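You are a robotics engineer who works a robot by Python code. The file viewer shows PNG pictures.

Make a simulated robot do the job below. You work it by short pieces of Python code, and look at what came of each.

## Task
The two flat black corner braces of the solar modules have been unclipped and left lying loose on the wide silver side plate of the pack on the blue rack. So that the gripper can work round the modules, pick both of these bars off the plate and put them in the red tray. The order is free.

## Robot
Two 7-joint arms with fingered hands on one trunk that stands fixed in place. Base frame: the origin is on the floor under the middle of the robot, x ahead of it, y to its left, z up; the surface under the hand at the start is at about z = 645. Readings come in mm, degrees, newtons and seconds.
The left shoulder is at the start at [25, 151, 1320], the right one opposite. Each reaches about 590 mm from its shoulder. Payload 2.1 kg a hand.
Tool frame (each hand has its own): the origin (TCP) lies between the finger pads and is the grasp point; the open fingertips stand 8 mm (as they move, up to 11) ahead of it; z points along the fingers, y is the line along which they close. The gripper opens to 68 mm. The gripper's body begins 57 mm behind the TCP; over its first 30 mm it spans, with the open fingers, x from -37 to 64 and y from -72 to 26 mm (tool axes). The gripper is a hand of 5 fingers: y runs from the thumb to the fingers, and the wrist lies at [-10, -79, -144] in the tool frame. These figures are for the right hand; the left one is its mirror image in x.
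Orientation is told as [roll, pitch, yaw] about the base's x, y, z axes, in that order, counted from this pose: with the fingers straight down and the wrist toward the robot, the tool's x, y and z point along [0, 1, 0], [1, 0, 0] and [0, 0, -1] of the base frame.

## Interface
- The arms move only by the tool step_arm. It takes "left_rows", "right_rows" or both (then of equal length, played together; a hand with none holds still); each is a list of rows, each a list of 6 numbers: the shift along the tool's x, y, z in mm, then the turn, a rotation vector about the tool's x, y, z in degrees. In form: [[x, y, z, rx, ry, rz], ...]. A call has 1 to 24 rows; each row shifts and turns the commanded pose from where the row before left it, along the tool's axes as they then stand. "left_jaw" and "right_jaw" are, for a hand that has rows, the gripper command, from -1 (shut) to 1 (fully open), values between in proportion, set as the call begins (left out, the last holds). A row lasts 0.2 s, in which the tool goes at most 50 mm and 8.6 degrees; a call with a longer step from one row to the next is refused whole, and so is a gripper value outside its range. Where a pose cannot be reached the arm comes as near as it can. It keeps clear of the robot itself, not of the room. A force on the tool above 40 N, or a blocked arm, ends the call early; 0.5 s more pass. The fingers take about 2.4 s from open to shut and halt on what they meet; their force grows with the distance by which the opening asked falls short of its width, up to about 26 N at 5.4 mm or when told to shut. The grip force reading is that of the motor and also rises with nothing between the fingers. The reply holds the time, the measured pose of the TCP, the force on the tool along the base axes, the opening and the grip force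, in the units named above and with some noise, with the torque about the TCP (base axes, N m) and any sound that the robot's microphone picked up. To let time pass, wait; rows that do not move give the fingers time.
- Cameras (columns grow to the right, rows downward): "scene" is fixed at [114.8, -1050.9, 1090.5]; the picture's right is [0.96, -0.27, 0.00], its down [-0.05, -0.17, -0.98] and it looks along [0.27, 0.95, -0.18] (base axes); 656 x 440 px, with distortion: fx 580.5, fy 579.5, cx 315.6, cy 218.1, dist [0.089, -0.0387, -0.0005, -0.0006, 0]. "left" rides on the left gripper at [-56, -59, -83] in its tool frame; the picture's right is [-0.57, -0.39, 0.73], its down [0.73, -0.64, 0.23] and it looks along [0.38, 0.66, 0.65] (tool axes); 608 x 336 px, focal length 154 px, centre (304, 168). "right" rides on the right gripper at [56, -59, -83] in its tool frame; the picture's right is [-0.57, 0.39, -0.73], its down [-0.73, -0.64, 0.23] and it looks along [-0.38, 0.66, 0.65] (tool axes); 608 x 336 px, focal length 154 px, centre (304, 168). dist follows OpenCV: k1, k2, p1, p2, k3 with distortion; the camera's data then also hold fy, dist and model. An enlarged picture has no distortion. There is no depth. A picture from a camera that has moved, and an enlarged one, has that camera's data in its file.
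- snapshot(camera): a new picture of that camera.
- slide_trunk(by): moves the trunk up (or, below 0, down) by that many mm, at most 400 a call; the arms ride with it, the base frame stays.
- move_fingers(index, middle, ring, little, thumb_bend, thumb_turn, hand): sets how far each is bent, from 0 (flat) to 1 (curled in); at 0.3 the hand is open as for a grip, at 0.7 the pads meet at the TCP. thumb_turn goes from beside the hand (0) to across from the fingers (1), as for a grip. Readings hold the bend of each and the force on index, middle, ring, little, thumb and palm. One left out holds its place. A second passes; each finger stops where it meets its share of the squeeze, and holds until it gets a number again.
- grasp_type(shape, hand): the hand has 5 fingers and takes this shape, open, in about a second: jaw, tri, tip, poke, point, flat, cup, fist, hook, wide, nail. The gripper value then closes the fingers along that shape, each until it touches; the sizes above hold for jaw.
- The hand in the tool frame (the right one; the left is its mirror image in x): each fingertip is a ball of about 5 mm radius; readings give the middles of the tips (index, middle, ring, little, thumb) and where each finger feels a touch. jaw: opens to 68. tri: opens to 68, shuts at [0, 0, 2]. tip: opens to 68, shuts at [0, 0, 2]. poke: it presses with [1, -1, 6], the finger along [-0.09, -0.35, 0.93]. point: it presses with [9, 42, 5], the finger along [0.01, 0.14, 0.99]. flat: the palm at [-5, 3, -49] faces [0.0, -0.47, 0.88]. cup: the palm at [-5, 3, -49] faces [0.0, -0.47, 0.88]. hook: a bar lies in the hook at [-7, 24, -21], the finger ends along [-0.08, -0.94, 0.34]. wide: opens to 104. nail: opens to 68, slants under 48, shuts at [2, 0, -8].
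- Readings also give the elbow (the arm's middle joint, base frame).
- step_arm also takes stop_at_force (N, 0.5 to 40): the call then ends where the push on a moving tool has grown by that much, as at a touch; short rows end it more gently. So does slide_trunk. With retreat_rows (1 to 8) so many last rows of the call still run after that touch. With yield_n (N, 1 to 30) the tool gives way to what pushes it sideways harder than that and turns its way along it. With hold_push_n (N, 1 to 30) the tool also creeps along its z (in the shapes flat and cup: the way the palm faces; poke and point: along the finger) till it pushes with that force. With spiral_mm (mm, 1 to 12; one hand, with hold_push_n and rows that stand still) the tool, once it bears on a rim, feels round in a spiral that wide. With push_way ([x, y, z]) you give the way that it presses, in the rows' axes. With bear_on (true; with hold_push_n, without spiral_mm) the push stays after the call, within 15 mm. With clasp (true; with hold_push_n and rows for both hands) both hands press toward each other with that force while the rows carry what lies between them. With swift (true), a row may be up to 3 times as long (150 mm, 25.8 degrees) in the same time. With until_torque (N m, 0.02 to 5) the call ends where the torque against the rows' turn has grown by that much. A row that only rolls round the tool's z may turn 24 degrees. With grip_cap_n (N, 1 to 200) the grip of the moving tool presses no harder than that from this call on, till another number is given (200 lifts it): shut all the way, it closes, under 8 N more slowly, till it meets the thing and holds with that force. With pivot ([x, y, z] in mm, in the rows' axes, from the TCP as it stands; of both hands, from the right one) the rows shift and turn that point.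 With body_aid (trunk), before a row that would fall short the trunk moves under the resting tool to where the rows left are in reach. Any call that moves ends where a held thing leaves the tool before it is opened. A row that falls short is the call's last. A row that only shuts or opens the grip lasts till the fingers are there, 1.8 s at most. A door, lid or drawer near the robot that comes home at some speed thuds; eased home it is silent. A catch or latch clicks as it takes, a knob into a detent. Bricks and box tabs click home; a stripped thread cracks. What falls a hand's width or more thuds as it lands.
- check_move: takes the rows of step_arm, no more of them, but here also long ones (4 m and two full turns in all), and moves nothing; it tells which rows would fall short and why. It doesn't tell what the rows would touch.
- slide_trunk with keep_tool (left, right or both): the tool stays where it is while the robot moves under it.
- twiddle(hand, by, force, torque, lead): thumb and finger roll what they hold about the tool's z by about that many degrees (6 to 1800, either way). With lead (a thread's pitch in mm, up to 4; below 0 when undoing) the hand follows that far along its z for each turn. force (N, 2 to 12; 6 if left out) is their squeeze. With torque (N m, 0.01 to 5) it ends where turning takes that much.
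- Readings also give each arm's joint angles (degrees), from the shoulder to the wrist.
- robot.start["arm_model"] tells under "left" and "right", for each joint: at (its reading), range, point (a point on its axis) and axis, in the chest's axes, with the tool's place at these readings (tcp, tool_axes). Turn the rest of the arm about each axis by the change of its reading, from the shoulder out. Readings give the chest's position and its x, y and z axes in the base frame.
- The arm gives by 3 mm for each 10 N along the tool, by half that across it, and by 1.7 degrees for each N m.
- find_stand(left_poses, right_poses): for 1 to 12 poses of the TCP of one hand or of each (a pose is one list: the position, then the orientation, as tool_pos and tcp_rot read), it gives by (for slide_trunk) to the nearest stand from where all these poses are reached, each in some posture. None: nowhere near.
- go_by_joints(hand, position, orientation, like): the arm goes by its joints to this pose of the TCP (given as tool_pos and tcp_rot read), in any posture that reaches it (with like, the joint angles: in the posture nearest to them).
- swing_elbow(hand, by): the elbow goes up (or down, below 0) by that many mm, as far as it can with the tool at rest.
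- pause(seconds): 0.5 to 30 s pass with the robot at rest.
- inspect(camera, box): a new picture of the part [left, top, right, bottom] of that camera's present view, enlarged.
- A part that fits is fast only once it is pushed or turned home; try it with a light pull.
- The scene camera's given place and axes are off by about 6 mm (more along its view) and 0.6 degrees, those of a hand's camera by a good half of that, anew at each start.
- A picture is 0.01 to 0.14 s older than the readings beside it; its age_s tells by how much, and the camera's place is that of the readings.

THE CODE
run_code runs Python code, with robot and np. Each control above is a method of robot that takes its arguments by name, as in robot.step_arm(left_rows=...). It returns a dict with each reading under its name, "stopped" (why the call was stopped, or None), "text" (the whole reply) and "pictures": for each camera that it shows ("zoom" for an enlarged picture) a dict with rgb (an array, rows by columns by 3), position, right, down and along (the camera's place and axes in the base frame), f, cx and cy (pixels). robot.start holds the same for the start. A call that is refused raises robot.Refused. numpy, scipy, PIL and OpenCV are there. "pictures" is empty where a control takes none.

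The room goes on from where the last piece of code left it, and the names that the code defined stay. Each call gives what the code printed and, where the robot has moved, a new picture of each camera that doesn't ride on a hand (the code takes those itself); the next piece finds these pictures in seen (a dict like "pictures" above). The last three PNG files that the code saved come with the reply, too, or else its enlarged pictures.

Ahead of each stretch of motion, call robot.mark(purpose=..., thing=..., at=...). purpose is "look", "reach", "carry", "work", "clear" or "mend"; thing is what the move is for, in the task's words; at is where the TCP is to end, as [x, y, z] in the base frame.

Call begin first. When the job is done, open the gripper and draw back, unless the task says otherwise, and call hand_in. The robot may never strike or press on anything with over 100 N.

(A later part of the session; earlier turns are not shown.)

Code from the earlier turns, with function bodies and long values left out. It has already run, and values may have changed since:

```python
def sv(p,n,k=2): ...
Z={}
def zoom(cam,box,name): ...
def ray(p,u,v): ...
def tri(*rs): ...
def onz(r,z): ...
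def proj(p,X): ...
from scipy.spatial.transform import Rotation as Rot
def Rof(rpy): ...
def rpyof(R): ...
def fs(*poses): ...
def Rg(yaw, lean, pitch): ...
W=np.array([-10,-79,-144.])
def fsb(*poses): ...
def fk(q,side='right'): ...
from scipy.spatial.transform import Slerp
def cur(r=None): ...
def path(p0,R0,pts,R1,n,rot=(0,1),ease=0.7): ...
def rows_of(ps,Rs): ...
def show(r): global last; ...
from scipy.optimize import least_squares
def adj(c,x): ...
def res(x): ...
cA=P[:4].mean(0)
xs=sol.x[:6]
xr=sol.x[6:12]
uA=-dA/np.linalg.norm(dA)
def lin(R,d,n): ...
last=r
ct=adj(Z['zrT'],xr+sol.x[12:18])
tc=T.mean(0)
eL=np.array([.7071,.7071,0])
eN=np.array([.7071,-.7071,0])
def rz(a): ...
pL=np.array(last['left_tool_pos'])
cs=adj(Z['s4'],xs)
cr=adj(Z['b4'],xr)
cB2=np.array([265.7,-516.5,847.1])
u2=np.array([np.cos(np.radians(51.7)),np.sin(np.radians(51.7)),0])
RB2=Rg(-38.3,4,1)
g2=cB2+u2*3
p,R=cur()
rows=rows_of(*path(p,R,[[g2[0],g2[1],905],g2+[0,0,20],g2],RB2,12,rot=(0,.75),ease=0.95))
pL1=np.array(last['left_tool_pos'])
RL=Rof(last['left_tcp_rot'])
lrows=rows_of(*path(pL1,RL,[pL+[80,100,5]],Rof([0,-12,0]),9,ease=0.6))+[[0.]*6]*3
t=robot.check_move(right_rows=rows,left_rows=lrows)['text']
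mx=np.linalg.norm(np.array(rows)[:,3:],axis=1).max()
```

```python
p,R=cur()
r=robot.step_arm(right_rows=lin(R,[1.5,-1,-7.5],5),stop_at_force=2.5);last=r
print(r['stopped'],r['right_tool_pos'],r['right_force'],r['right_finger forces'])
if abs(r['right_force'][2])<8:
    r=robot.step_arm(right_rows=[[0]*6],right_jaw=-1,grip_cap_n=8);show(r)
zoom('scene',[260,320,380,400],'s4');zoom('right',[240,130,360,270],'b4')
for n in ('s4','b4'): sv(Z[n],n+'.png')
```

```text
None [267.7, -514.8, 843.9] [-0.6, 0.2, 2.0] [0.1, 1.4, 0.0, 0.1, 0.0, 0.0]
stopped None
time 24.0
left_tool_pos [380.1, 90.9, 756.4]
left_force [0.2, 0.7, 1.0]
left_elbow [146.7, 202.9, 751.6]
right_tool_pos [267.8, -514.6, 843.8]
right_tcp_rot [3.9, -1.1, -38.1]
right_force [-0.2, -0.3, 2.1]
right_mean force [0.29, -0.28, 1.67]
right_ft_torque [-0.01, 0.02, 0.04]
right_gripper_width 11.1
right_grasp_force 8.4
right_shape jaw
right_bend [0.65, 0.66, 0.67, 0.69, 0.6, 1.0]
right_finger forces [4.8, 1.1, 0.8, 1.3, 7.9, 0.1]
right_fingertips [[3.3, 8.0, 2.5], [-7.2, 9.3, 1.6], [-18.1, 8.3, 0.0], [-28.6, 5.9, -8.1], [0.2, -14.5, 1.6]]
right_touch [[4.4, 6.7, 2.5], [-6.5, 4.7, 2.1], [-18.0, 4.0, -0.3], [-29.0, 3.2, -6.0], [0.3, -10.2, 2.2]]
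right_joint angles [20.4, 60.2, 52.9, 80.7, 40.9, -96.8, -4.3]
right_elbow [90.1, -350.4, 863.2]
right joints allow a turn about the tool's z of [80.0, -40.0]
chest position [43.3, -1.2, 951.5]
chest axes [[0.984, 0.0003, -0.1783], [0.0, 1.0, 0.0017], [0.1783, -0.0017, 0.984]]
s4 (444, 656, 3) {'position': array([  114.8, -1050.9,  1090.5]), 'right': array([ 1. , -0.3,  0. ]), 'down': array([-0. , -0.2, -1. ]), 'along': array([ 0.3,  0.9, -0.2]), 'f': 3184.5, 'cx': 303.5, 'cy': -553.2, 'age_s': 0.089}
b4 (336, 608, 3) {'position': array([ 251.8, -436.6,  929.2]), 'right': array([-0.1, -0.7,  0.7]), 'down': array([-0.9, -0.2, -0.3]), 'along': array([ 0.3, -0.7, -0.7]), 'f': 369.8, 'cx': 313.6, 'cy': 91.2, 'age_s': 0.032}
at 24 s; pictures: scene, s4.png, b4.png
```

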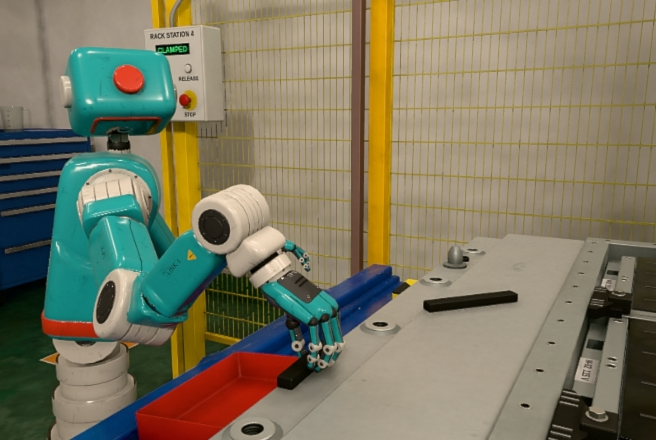

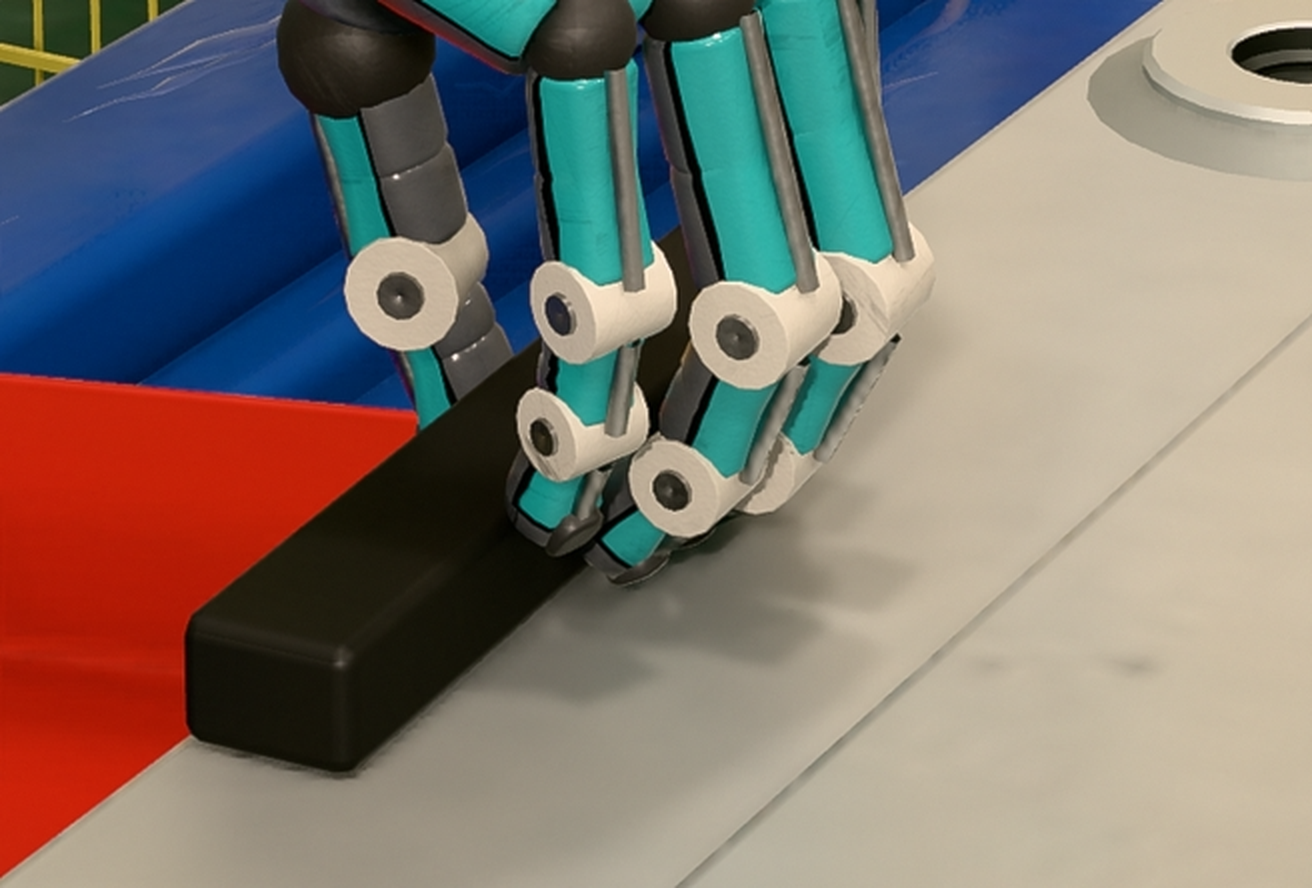

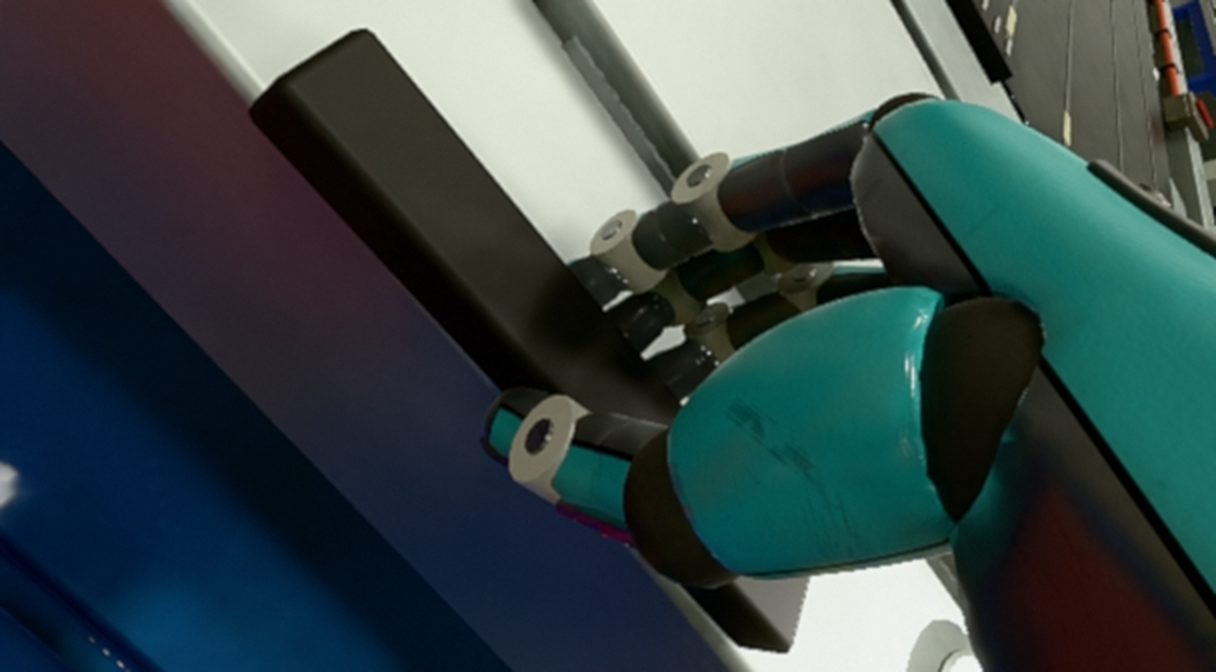

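```python
p,R=cur()
RpB=rz(88)@R;g=tc+eL*-40+eN*0;g[2]=682
ps,Rs=path(p,R,[p+[0,0,48],[g[0]+3,g[1]-10,885],g+[0,0,70],g],RpB,22,rot=(.05,.9),ease=0.92)
rows=rows_of(ps,Rs)
ends=[R.T@(s*eL*62+[0,0,-9]) for s in (1,-1)]
t=robot.check_move(right_rows=rows)['text'];mx=np.linalg.norm(np.array(rows)[:,3:],axis=1).max();print(t,mx)
ok=all(((a+b@e)@eN<510 or (a+b@e)[2]>853) for a,b in zip(ps[3:],Rs[3:]) for e in ends);print(ok)
if t.startswith('every row') and ok and mx<8.6:
    robot.mark(purpose='carry',thing='nearer black corner brace to the red tray',at=[float(g[0]),float(g[1]),670])
    r=robot.step_arm(right_rows=rows);show(r)
    R2=robot.snapshot(camera='right')['pictures']['right'];sv(R2,'r.png');zoom('scene',[120,300,330,440],'t1');sv(Z['t1'],'t1.png')
```

```text
every row is in reach
right fingertips at the last pose, as now bent (base frame): [[199.0, -309.0, 679.0], [208.0, -316.0, 679.0], [216.0, -323.0, 680.0], [222.0, -332.0, 688.0], [187.0, -328.0, 679.0]] 6.852698104035008
True
stopped None
time 28.9
left_tool_pos [379.0, 91.2, 756.8]
left_force [-0.8, 0.3, 0.1]
left_elbow [149.6, 200.9, 754.4]
right_tool_pos [195.4, -315.8, 684.6]
right_tcp_rot [3.3, -1.2, 50.1]
right_force [-0.6, 2.1, 7.0]
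right_ft_torque [-0.22, -0.24, 0.09]
right_gripper_width 10.5
right_grasp_force 8.7
right_shape jaw
right_bend [0.65, 0.66, 0.66, 0.7, 0.6, 1.0]
right_finger forces [4.3, 1.0, 0.9, 12.4, 8.4, 0.1]
right_fingertips [[4.5, 8.2, 3.6], [-7.2, 9.3, 1.6], [-19.2, 7.4, 0.1], [-27.7, 5.5, -7.3], [-0.3, -14.9, 1.7]]
right_touch [[4.3, 6.0, 1.6], [-7.3, 5.2, 2.1], [-17.5, 5.1, 0.3], [-29.0, 4.8, -4.6], [-0.9, -11.5, 3.4]]
right_joint angles [-25.3, 36.3, 48.5, 108.9, 87.4, -90.7, -67.9]
right_elbow [-21.5, -295.6, 804.5]
right joints allow a turn about the tool's z of [340.0, -150.0]
chest position [42.1, 0.5, 951.3]
chest axes [[0.9842, 0.0, -0.1768], [0.0, 1.0, 0.0], [0.1768, 0.0, 0.9842]]
t1 (444, 656, 3) {'position': array([  114.8, -1050.9,  1090.5]), 'right': array([ 1. , -0.3,  0. ]), 'down': array([-0. , -0.2, -1. ]), 'along': array([ 0.3,  0.9, -0.2]), 'f': 1832.6, 'cx': 610.6, 'cy': -253.3, 'age_s': 0.039}
at 29 s; pictures: scene, r.png, t1.png
```

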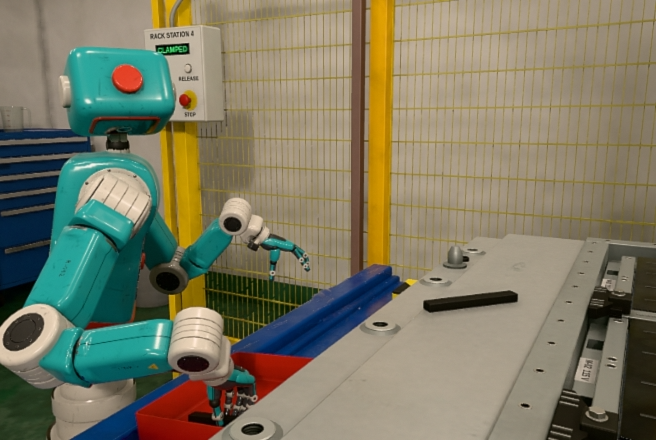

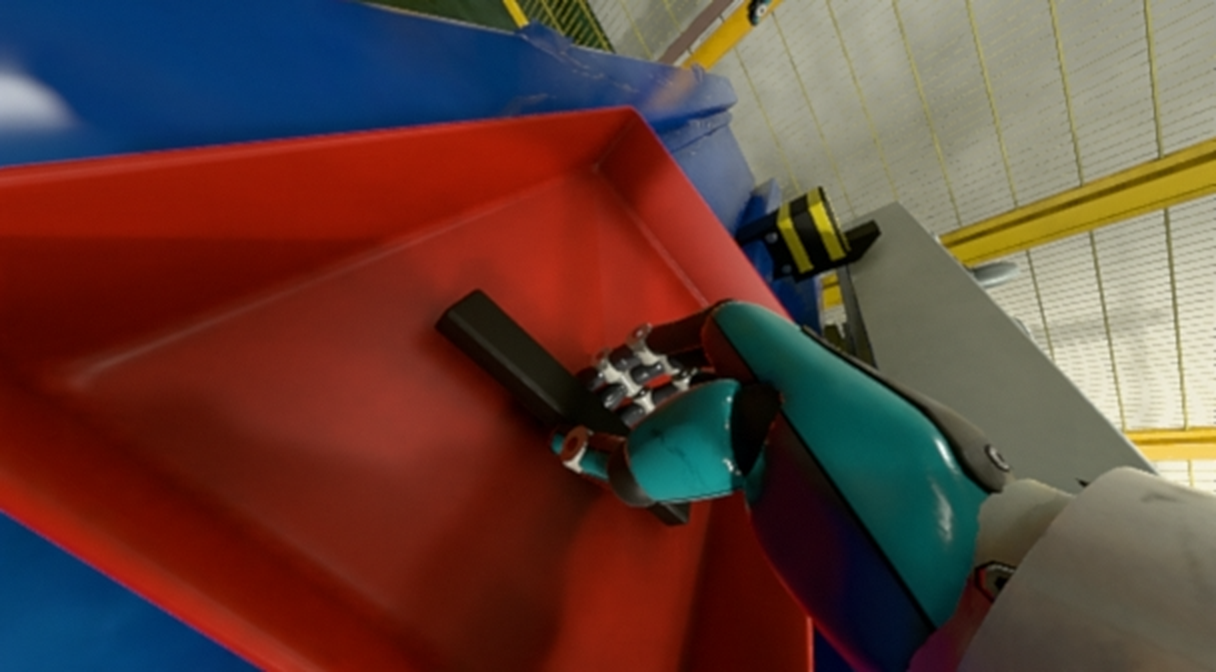

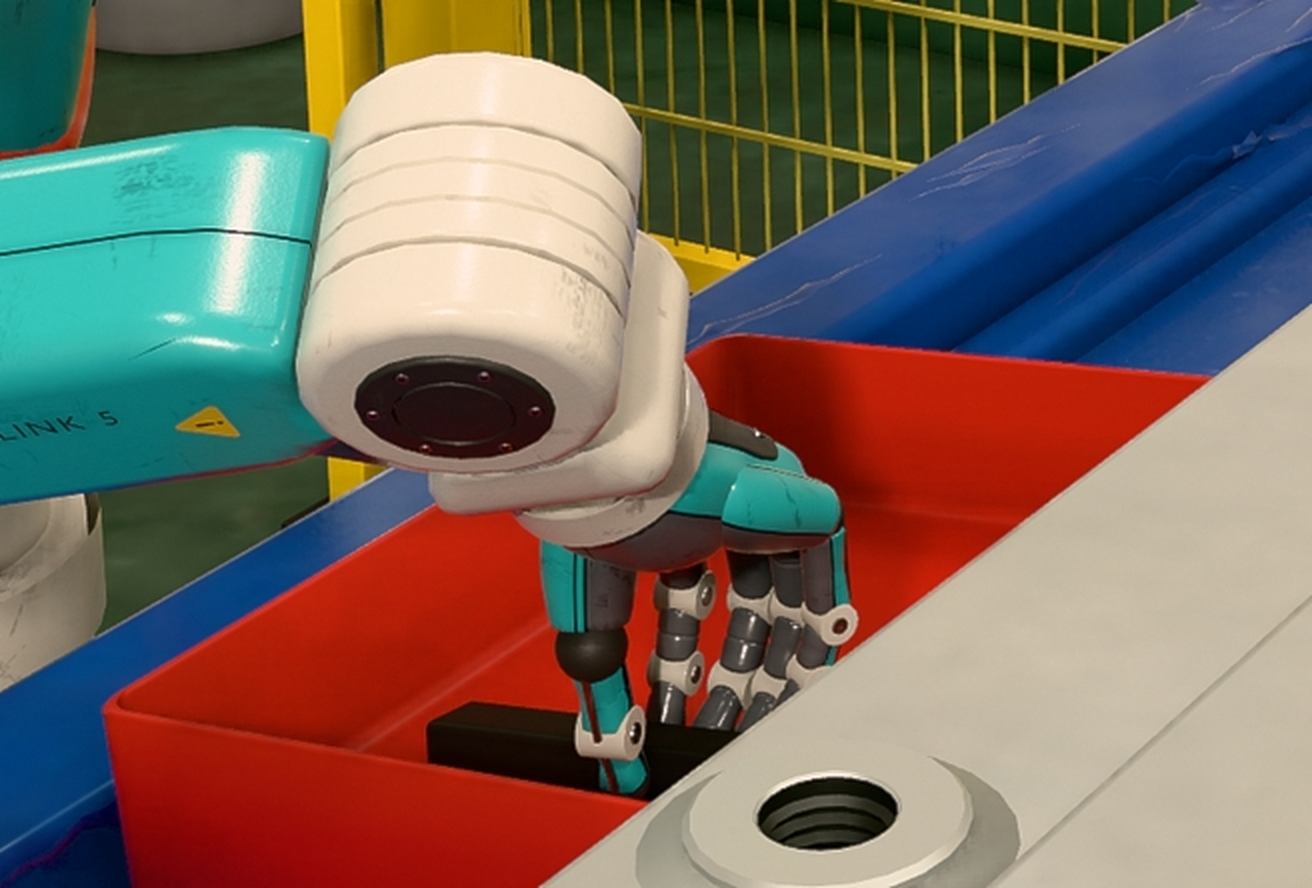

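```python
uvs=[(385,85),(841,174),(850,560),(330,600)]
c2=adj(R2,xr);cst=adj(Z['zt'],xs)
def corners(x):
    Rr=Rot.from_euler('xyz',x[3:6],degrees=True).as_matrix()
    return np.array([x[:3]+Rr@np.array([a*x[6]/2,b*x[7]/2,0]) for a,b in ((-1,1),(1,1),(1,-1),(-1,-1))]),Rr
def ld(r,a,b):
    o,d=r;n=np.cross(d,b-a);return (a-o)@n/np.linalg.norm(n)
def rs(x):
    C,_=corners(x);o=[]
    for c,uv in zip(C,uvs): o+=list(proj(ct,c)-np.array(uv)/2)
    o+=list((proj(cst,C[0])-[364,146])/2)+list((proj(cst,C[3])-[47,336])/2)
    o+=[ld(ray(c2,740/2,245/2),C[0],C[1]),ld(ray(c2,790/2,316/2),C[0],C[1]),ld(ray(c2,812/2,650/2),C[1],C[2]),ld(ray(c2,0,168/2),C[0],C[3]),ld(ray(c2,0,510/2),C[2],C[3]),ld(ray(c2,265/2,670/2),C[2],C[3])]
    return o
st=least_squares(rs,[225,-290,705,0,0,-45,180,220]);print(st.x,st.cost);print(corners(st.x)[0])
```

```text
[ 219.6 -289.6  712.8   -0.1   -6.9  -44.8  178.8  220.1] 9.60677534822925
[[ 234.3 -149.   701.8]
 [ 360.1 -274.   723.3]
 [ 204.9 -430.2  723.8]
 [  79.1 -305.1  702.4]]
at 29 s; pictures: none, as the robot has not moved
```

```python
p,R=cur()
TC,TR=corners(st.x)
piv=R.T@(eN*55+[0,0,-8]);rv=R.T@(-eL*6.6);d=R.T@np.array([0,0,2.5])
robot.mark(purpose='carry',thing='nearer black corner brace to the red tray',at=[195,-315,678])
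r=robot.step_arm(right_rows=[[float(x) for x in np.r_[d,rv]/3]]*3,pivot=[float(x) for x in piv]);show(r)
R2=robot.snapshot(camera='right')['pictures']['right'];sv(R2,'r.png')
```

```text
stopped None
time 30.0
left_tool_pos [379.1, 91.0, 756.9]
left_force [-1.0, 0.3, 0.2]
left_elbow [148.9, 201.9, 753.3]
right_tool_pos [194.4, -317.2, 680.3]
right_tcp_rot [-3.0, -0.7, 50.0]
right_force [-0.3, 0.2, 9.6]
right_ft_torque [-0.1, 0.02, 0.03]
right_gripper_width 10.7
right_grasp_force 8.2
right_shape jaw
right_bend [0.68, 0.67, 0.67, 0.66, 0.6, 1.0]
right_finger forces [5.7, 1.2, 1.0, 0.9, 13.2, 0.1]
right_fingertips [[2.5, 6.2, 1.4], [-8.5, 7.6, 2.0], [-18.3, 7.4, 0.3], [-31.2, 6.9, -7.4], [-0.3, -14.9, 1.7]]
right_touch [[4.3, 5.2, 1.5], [-6.5, 5.0, 2.1], [-17.6, 4.0, 0.0], [-31.6, 4.4, -6.3], [-1.6, -13.2, 3.9]]
right_joint angles [-27.4, 32.1, 50.0, 113.5, 83.9, -87.0, -71.3]
right_elbow [-33.6, -283.0, 799.6]
right joints allow a turn about the tool's z of [100.0, -160.0]
chest position [41.9, 0.2, 951.2]
chest axes [[0.9843, 0.0, -0.1767], [0.0, 1.0, 0.0002], [0.1767, -0.0003, 0.9843]]
at 30 s; pictures: scene, r.png
```

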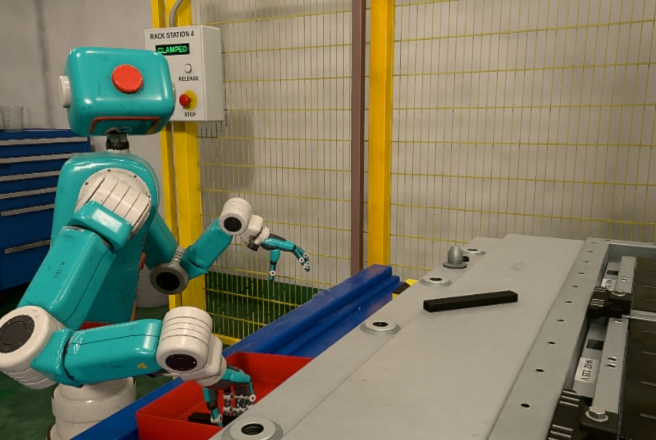

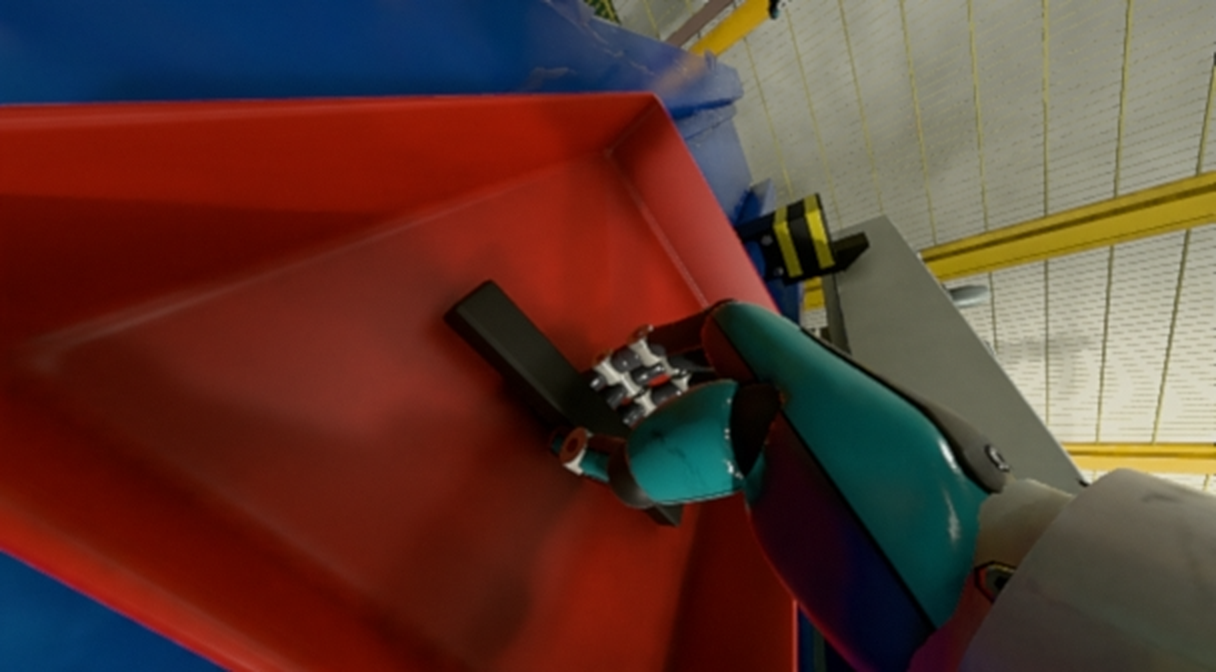

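```python
topen=np.array([[4.3,20.5,2.3],[-7,19.8,3.1],[-18,20,-0.3],[-27.8,21.5,-8],[0.2,-20,2.3]])
tshut=np.array([[3.5,9,2.5],[-7,10,2.5],[-18,9.5,0],[-28.5,7,-8],[0.2,-13.5,1.8]])
sh=np.array([60,-150,948.])
for off in (15,20,25):
  for pitch in (2,4,6):
    for lean in (8,11,14):
        Rr=Rg(-80,lean,pitch);z=845.5+5-min((topen@Rr.T)[:,2].min(),(tshut@Rr.T)[:,2].min());gg=cA+uA*off;gg[2]=z
        print(off,pitch,lean,round(z,1),round(np.linalg.norm(gg+Rr@W-sh)),round(np.linalg.norm(gg+[0,0,20]+Rr@W-sh)),z+(tshut@Rr.T)[:,2]-845.5)
zoom('scene',[350,270,530,390],'zs2')
```

```text
15 2 8 853.9 426 429 [ 6.7  5.3  6.2 12.5  6.1]
15 2 11 854.2 420 423 [ 7.2  5.2  5.6 11.3  6.5]
15 2 14 854.5 415 417 [ 7.8  5.3  5.  10.1  6.9]
15 4 8 854.1 423 426 [ 7.3  5.9  6.8 13.1  5.9]
15 4 11 854.1 417 420 [ 7.5  5.5  5.8 11.5  5.9]
15 4 14 854.2 411 414 [ 7.7  5.3  5.  10.   6. ]
15 6 8 854.8 420 422 [ 8.3  6.9  7.8 14.   6.2]
15 6 11 854.8 414 417 [ 8.5  6.6  6.9 12.4  6.2]
15 6 14 854.8 408 411 [ 8.6  6.2  5.9 10.9  6.2]
20 2 8 853.9 422 425 [ 6.7  5.3  6.2 12.5  6.1]
20 2 11 854.2 416 419 [ 7.2  5.2  5.6 11.3  6.5]
20 2 14 854.5 410 413 [ 7.8  5.3  5.  10.1  6.9]
20 4 8 854.1 419 421 [ 7.3  5.9  6.8 13.1  5.9]
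20 4 11 854.1 413 415 [ 7.5  5.5  5.8 11.5  5.9]
20 4 14 854.2 407 410 [ 7.7  5.3  5.  10.   6. ]
20 6 8 854.8 416 418 [ 8.3  6.9  7.8 14.   6.2]
20 6 11 854.8 410 412 [ 8.5  6.6  6.9 12.4  6.2]
20 6 14 854.8 404 406 [ 8.6  6.2  5.9 10.9  6.2]
25 2 8 853.9 418 420 [ 6.7  5.3  6.2 12.5  6.1]
25 2 11 854.2 412 415 [ 7.2  5.2  5.6 11.3  6.5]
25 2 14 854.5 406 409 [ 7.8  5.3  5.  10.1  6.9]
25 4 8 854.1 415 417 [ 7.3  5.9  6.8 13.1  5.9]
25 4 11 854.1 409 411 [ 7.5  5.5  5.8 11.5  5.9]
25 4 14 854.2 403 405 [ 7.7  5.3  5.  10.   6. ]
25 6 8 854.8 411 414 [ 8.3  6.9  7.8 14.   6.2]
25 6 11 854.8 406 408 [ 8.5  6.6  6.9 12.4  6.2]
25 6 14 854.8 400 402 [ 8.6  6.2  5.9 10.9  6.2]
zs2 (444, 656, 3) {'position': array([  114.8, -1050.9,  1090.5]), 'right': array([ 1. , -0.3,  0. ]), 'down': array([-0. , -0.2, -1. ]), 'along': array([ 0.3,  0.9, -0.2]), 'f': 2140.6, 'cx': -126.1, 'cy': -188.3, 'age_s': 0.066}
at 30 s; pictures: zs2.png
```

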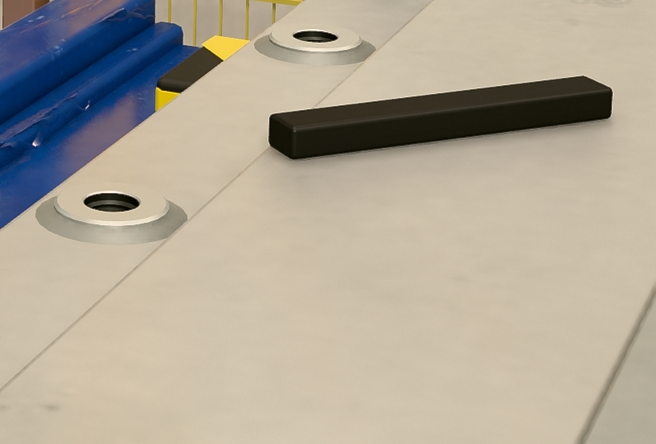

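```python
RA=Rg(-80,12.5,4);gA=cA+uA*18+np.array([0,-1.5,0]);gA[2]=861
def path2(p0,R0,pts,R1,n,w,ease=0.92):
    ps,_=path(p0,R0,pts,R1,n,ease=ease);u=np.r_[0,np.cumsum(w)];u=np.clip(u/u[-1],0,1)
    return ps,Slerp([0,1],Rot.from_matrix([R0,R1]))(u).as_matrix()
wts=[0,.3,.7]+[1]*15+[.8,.5,.2,0,0,0]
def toA(p,R): return path2(p,R,[p+[0,0,80],[275,-380,905],[gA[0]-8,gA[1],897],gA],RA,24,wts)
p,R=cur()
ps,Rs=toA(p,R);rows=rows_of(ps,Rs)
print(np.array([[*a,a@eN,rpyof(b)[2],np.linalg.norm(a+b@W-sh)] for a,b in zip(ps,Rs)]))
print(robot.check_move(right_rows=rows)['text'],np.linalg.norm(np.array(rows)[:,3:],axis=1).max())
```

```text
[[ 194.4 -317.2  680.3  361.8   50.   275.3]
 [ 194.4 -317.2  683.9  361.8   50.   273.7]
 [ 194.6 -317.4  691.6  362.    47.8  268.9]
 [ 195.2 -317.8  702.8  362.8   42.7  260.6]
 [ 196.6 -318.9  717.3  364.5   35.3  249.6]
 [ 199.2 -320.9  734.5  367.8   27.9  238.7]
 [ 203.3 -324.1  753.8  372.9   20.5  228.9]
 [ 209.3 -328.8  774.7  380.5   13.1  221.3]
 [ 217.3 -335.   796.5  390.5    5.7  217. ]
 [ 227.3 -342.8  818.6  403.1   -1.7  216.7]
 [ 239.3 -352.   840.4  418.1   -9.2  220.9]
 [ 254.9 -361.8  860.5  436.1  -16.7  229.3]
 [ 274.5 -371.7  877.3  456.9  -24.1  241.7]
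 [ 297.4 -381.   889.7  479.7  -31.6  257.1]
 [ 322.1 -389.5  897.3  503.2  -39.1  274.5]
 [ 347.4 -396.8  900.7  526.2  -46.6  293.4]
 [ 372.1 -403.   901.   548.1  -54.   313.3]
 [ 395.5 -408.5  899.4  568.5  -61.5  334.2]
 [ 416.9 -413.5  896.6  587.2  -68.9  355.6]
 [ 436.  -417.8  892.4  603.7  -74.8  375.7]
 [ 452.1 -421.3  886.6  617.6  -78.5  392.4]
 [ 464.4 -423.9  879.3  628.1  -80.   404.1]
 [ 472.1 -425.3  871.3  634.6  -80.   410.3]
 [ 475.6 -425.8  864.5  637.4  -80.   412.7]
 [ 476.6 -425.8  861.   638.1  -80.   413.2]]
every row is in reach
right fingertips at the last pose, as now bent (base frame): [[483.0, -433.0, 855.0], [473.0, -436.0, 853.0], [463.0, -438.0, 853.0], [449.0, -439.0, 857.0], [476.0, -412.0, 853.0]] 7.421507468468638
at 30 s; pictures: scene
```

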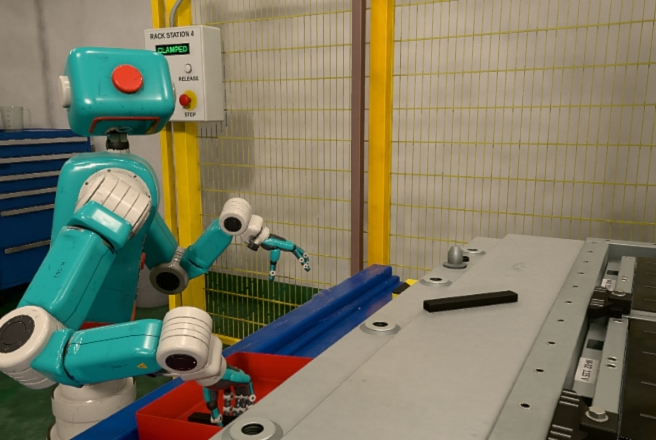

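```python
p,R=cur()
robot.mark(purpose='clear',thing='nearer black corner brace in the red tray',at=[194,-317,683])
r=robot.step_arm(right_rows=lin(R,[0,0,4],1)+lin(R,[0,0,2],1),right_jaw=-0.05);last=r
print(r['stopped'],r['right_tool_pos'],r['right_force'],r['right_finger forces'],r['right_gripper_width'])
if not r['stopped'] and r['right_gripper_width']>24:
    p,R=cur();rows=rows_of(*toA(p,R))
    robot.mark(purpose='reach',thing='farther black corner brace',at=[float(gA[0]),float(gA[1]),854])
    r=robot.step_arm(right_rows=rows);show(r)
zoom('scene',[410,255,530,335],'s5');zoom('right',[240,130,360,270],'b5')
for n in ('s5','b5'): sv(Z[n],n+'.png')
```

```text
None [195.9, -317.2, 684.2] [0.6, -0.2, 0.9] [0.1, 0.0, 0.0, 0.0, 0.0, 0.0] 31.5
stopped None
time 36.7
left_tool_pos [378.7, 91.3, 756.3]
left_force [0.2, -0.2, 0.7]
left_elbow [146.6, 203.3, 751.9]
right_tool_pos [476.2, -424.4, 859.9]
right_tcp_rot [12.1, -4.1, -80.0]
right_force [1.5, 0.6, -0.3]
right_ft_torque [-0.03, -0.01, -0.03]
right_gripper_width 32.5
right_grasp_force 0.1
right_shape jaw
right_bend [0.51, 0.52, 0.51, 0.52, 0.51, 1.0]
right_finger forces [0.0, 0.0, 0.0, 0.0, 0.0, 0.1]
right_fingertips [[4.6, 20.5, 2.9], [-8.2, 19.3, 2.0], [-17.9, 21.5, 0.0], [-27.9, 21.8, -7.4], [-0.3, -20.5, 2.0]]
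right_joint angles [-57.1, 134.6, 49.6, 44.2, 78.8, -65.2, 86.2]
right_elbow [216.6, -294.7, 998.9]
right joints allow a turn about the tool's z of [10.0, -80.0]
chest position [43.6, -1.9, 951.1]
chest axes [[0.9838, 0.0003, -0.1794], [0.0, 1.0, 0.0013], [0.1794, -0.0013, 0.9838]]
s5 (444, 656, 3) {'position': array([  114.8, -1050.9,  1090.5]), 'right': array([ 1. , -0.3,  0. ]), 'down': array([-0. , -0.2, -1. ]), 'along': array([ 0.3,  0.9, -0.2]), 'f': 3222.1, 'cx': -521.6, 'cy': -203.1, 'age_s': 0.059}
b5 (336, 608, 3) {'position': array([ 502.3, -353.7,  946.4]), 'right': array([-0.6, -0.5,  0.6]), 'down': array([-0.8,  0.5, -0.4]), 'along': array([-0.1, -0.7, -0.7]), 'f': 369.8, 'cx': 313.6, 'cy': 91.2, 'age_s': 0.036}
at 37 s; pictures: scene, s5.png, b5.png
```

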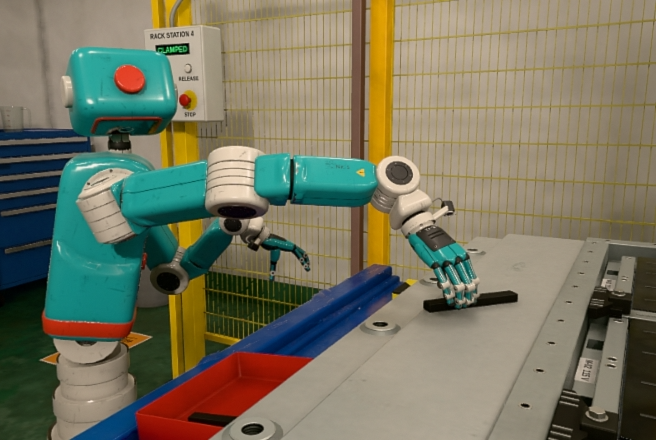

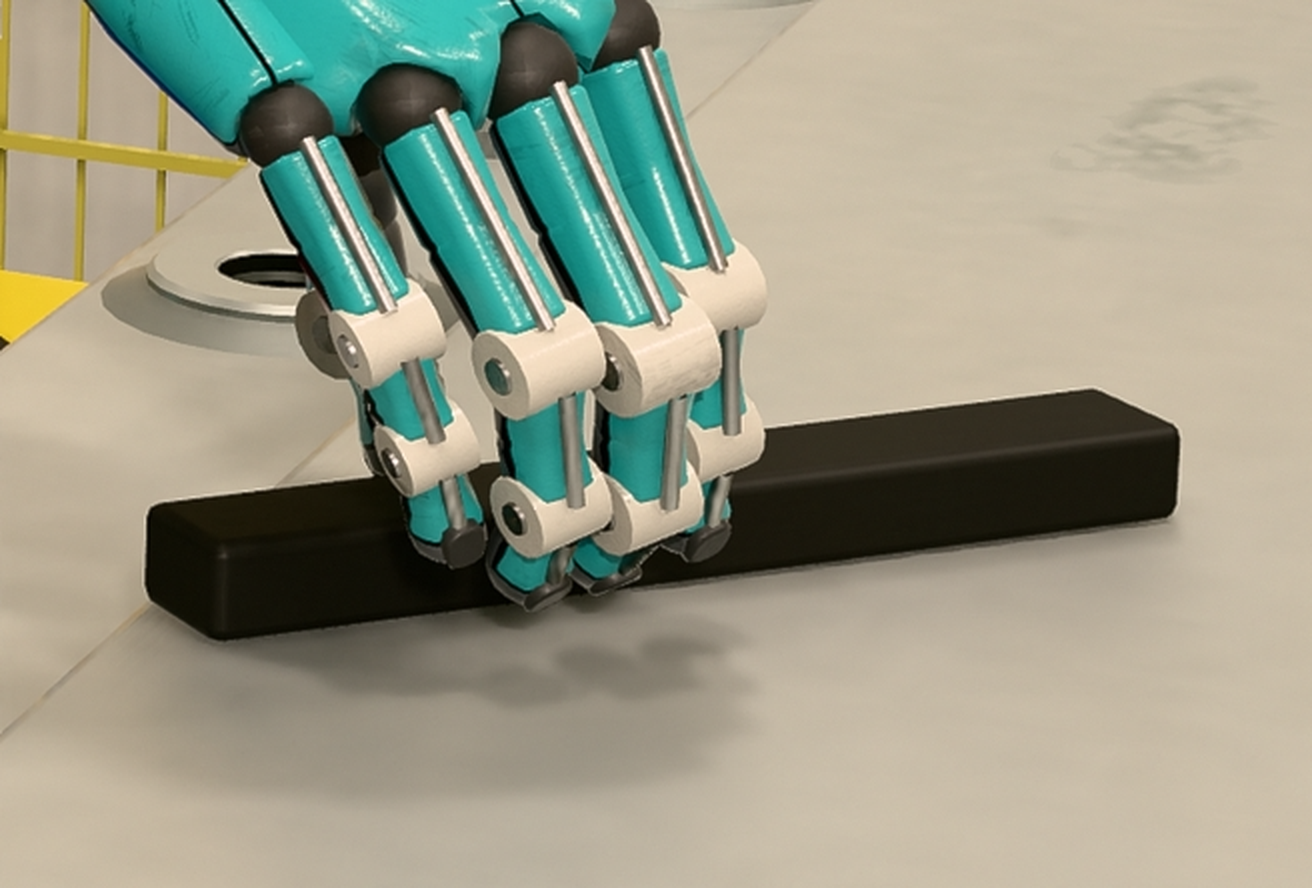

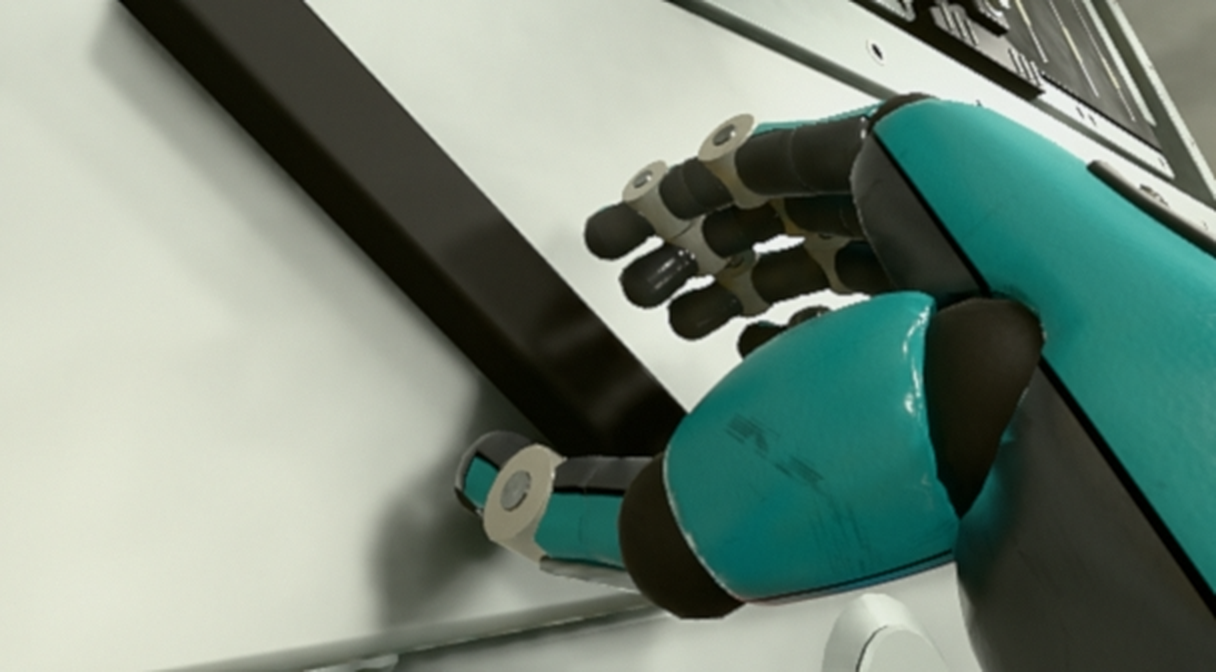

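```python
p,R=cur()
r=robot.step_arm(right_rows=lin(R,[0,-1,-6.5],4),stop_at_force=3);last=r
print(r['stopped'],r['right_tool_pos'],r['right_force'],r['right_finger forces'])
if abs(r['right_force'][2])<8 and r['right_tool_pos'][2]<855.5:
    r=robot.step_arm(right_rows=[[0]*6],right_jaw=-1,grip_cap_n=8);show(r)
zoom('scene',[410,255,530,335],'s5');zoom('right',[220,90,360,270],'b5')
for n in ('s5','b5'): sv(Z[n],n+'.png')
```

```text
stopped in row 4 (right hand): the force on the tool changed by as much as was asked; the commanded pose now lies on the row's line, as far along as the tool got [477.2, -425.9, 855.5] [-0.2, -0.4, 1.6] [0.0, 0.1, 0.0, 0.0, 1.1, 0.0]
s5 (444, 656, 3) {'position': array([  114.8, -1050.9,  1090.5]), 'right': array([ 1. , -0.3,  0. ]), 'down': array([-0. , -0.2, -1. ]), 'along': array([ 0.3,  0.9, -0.2]), 'f': 3222.1, 'cx': -521.6, 'cy': -203.1, 'age_s': 0.084}
b5 (336, 608, 3) {'position': array([ 503.2, -353.7,  942.3]), 'right': array([-0.6, -0.5,  0.6]), 'down': array([-0.8,  0.5, -0.4]), 'along': array([-0.1, -0.7, -0.7]), 'f': 287.6, 'cx': 330.1, 'cy': 145.6, 'age_s': 0.027}
at 38 s; pictures: scene, s5.png, b5.png
```

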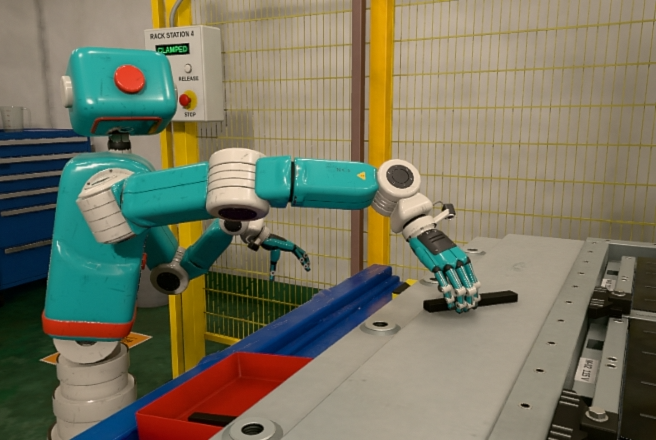

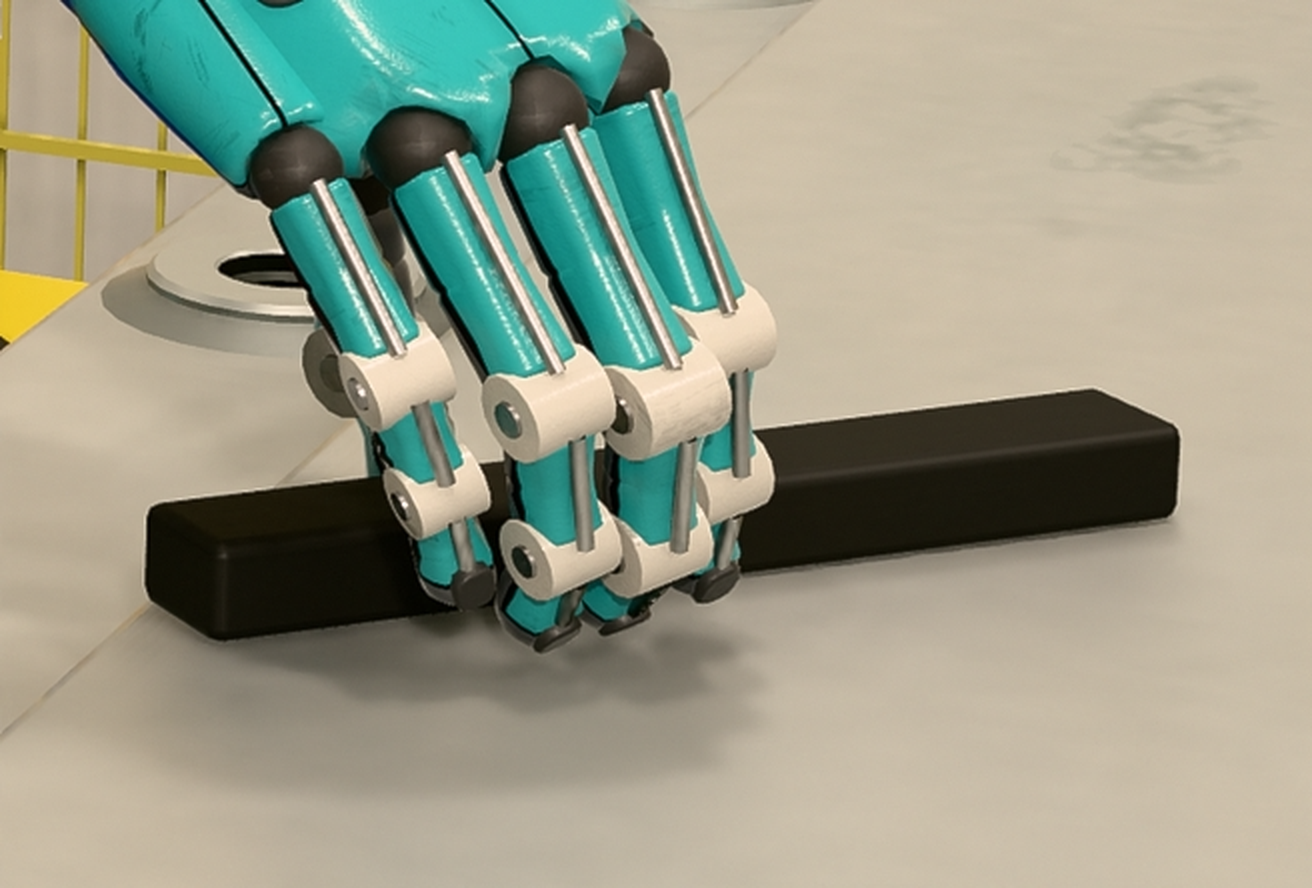

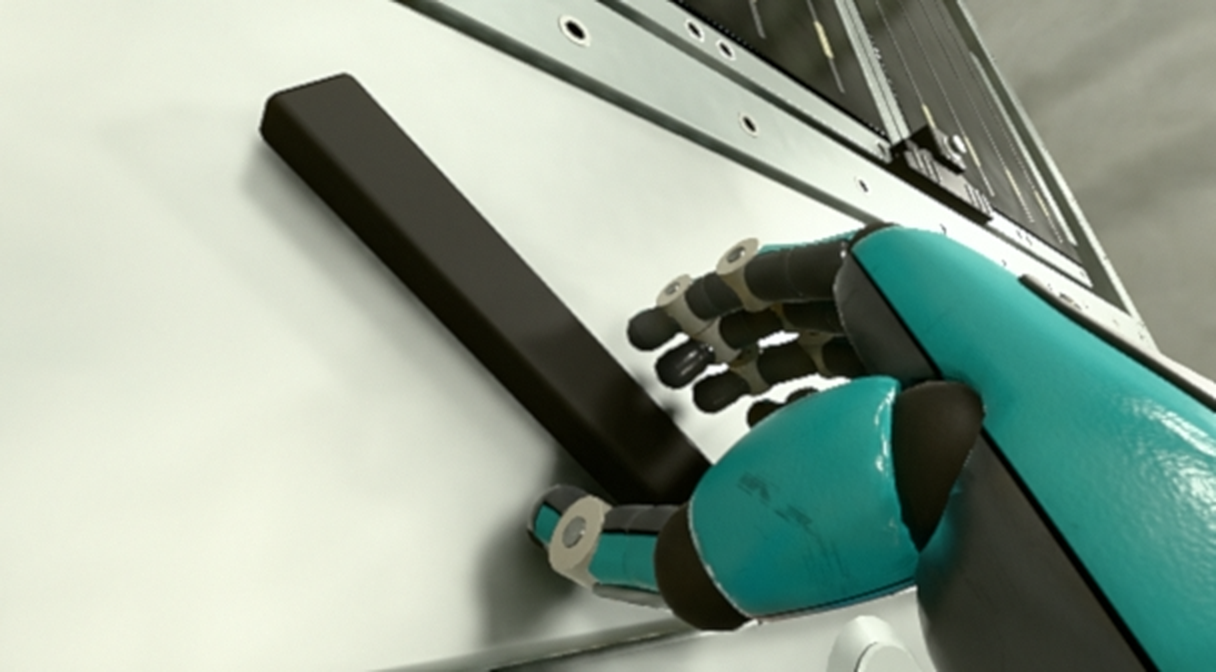

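```python
p,R=cur()
Rn=Rg(-80,11.5,1.5);th=np.array([0,-20.5,7]);pn=p+R@th-Rn@th+[0,0,-0.7]
rows=rows_of([p,pn],[R,Rn])+[[0.]*6]*6
print(rows[0],np.linalg.norm(pn+Rn@W-sh))
t=robot.check_move(right_rows=rows)['text'];print(t)
if t.startswith('every row'):
    r=robot.step_arm(right_rows=rows,right_jaw=-1,grip_cap_n=8);show(r)
zoom('scene',[410,255,530,335],'s5');zoom('right',[220,90,360,270],'b5')
for n in ('s5','b5'): sv(Z[n],n+'.png')
```

```text
[-0.26188198990734113, 0.2308650177652427, 1.5638797185018225, 2.4471796522728226, -0.5999048036876762, 0.5112424653051667] 419.20817332208804
every row is in reach
right fingertips at the last pose, as now bent (base frame): [[485.0, -446.0, 852.0], [473.0, -448.0, 850.0], [463.0, -450.0, 850.0], [452.0, -453.0, 856.0], [473.0, -406.0, 851.0]]
stopped None
time 40.2
left_tool_pos [378.7, 91.5, 756.2]
left_force [0.1, 0.2, -0.6]
left_elbow [146.3, 201.3, 753.8]
right_tool_pos [476.8, -426.4, 855.0]
right_tcp_rot [11.7, -1.6, -79.9]
right_force [0.6, -1.0, 3.3]
right_mean force [0.24, -0.89, 3.32]
right_ft_torque [-0.02, 0.07, 0.02]
right_gripper_width 11.5
right_grasp_force 7.7
right_shape jaw
right_bend [0.63, 0.65, 0.68, 0.7, 0.62, 1.0]
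right_finger forces [4.1, 3.6, 3.2, 0.0, 7.7, 0.0]
right_fingertips [[2.9, 11.2, 3.1], [-8.1, 8.9, 2.3], [-17.5, 5.6, -0.4], [-27.3, 5.6, -7.8], [1.3, -13.7, 2.3]]
right_touch [[3.8, 7.8, 3.1], [-9.3, 6.1, 5.2], [-19.4, 3.7, 2.0], None, [0.1, -10.4, 2.0]]
right_joint angles [-60.4, 136.6, 51.9, 36.6, 83.2, -65.1, 80.3]
right_elbow [227.5, -288.3, 991.5]
right joints allow a turn about the tool's z of [0.0, -70.0]
chest position [43.3, -1.4, 951.2]
chest axes [[0.9838, 0.0002, -0.1791], [-0.0001, 1.0, 0.0009], [0.1791, -0.0008, 0.9838]]
s5 (444, 656, 3) {'position': array([  114.8, -1050.9,  1090.5]), 'right': array([ 1. , -0.3,  0. ]), 'down': array([-0. , -0.2, -1. ]), 'along': array([ 0.3,  0.9, -0.2]), 'f': 3222.1, 'cx': -521.6, 'cy': -203.1, 'age_s': 0.097}
b5 (336, 608, 3) {'position': array([ 504.3, -359.8,  945.3]), 'right': array([-0.6, -0.5,  0.6]), 'down': array([-0.8,  0.5, -0.4]), 'along': array([-0.1, -0.7, -0.7]), 'f': 287.6, 'cx': 330.1, 'cy': 145.6, 'age_s': 0.04}
at 40 s; pictures: scene, s5.png, b5.png
```

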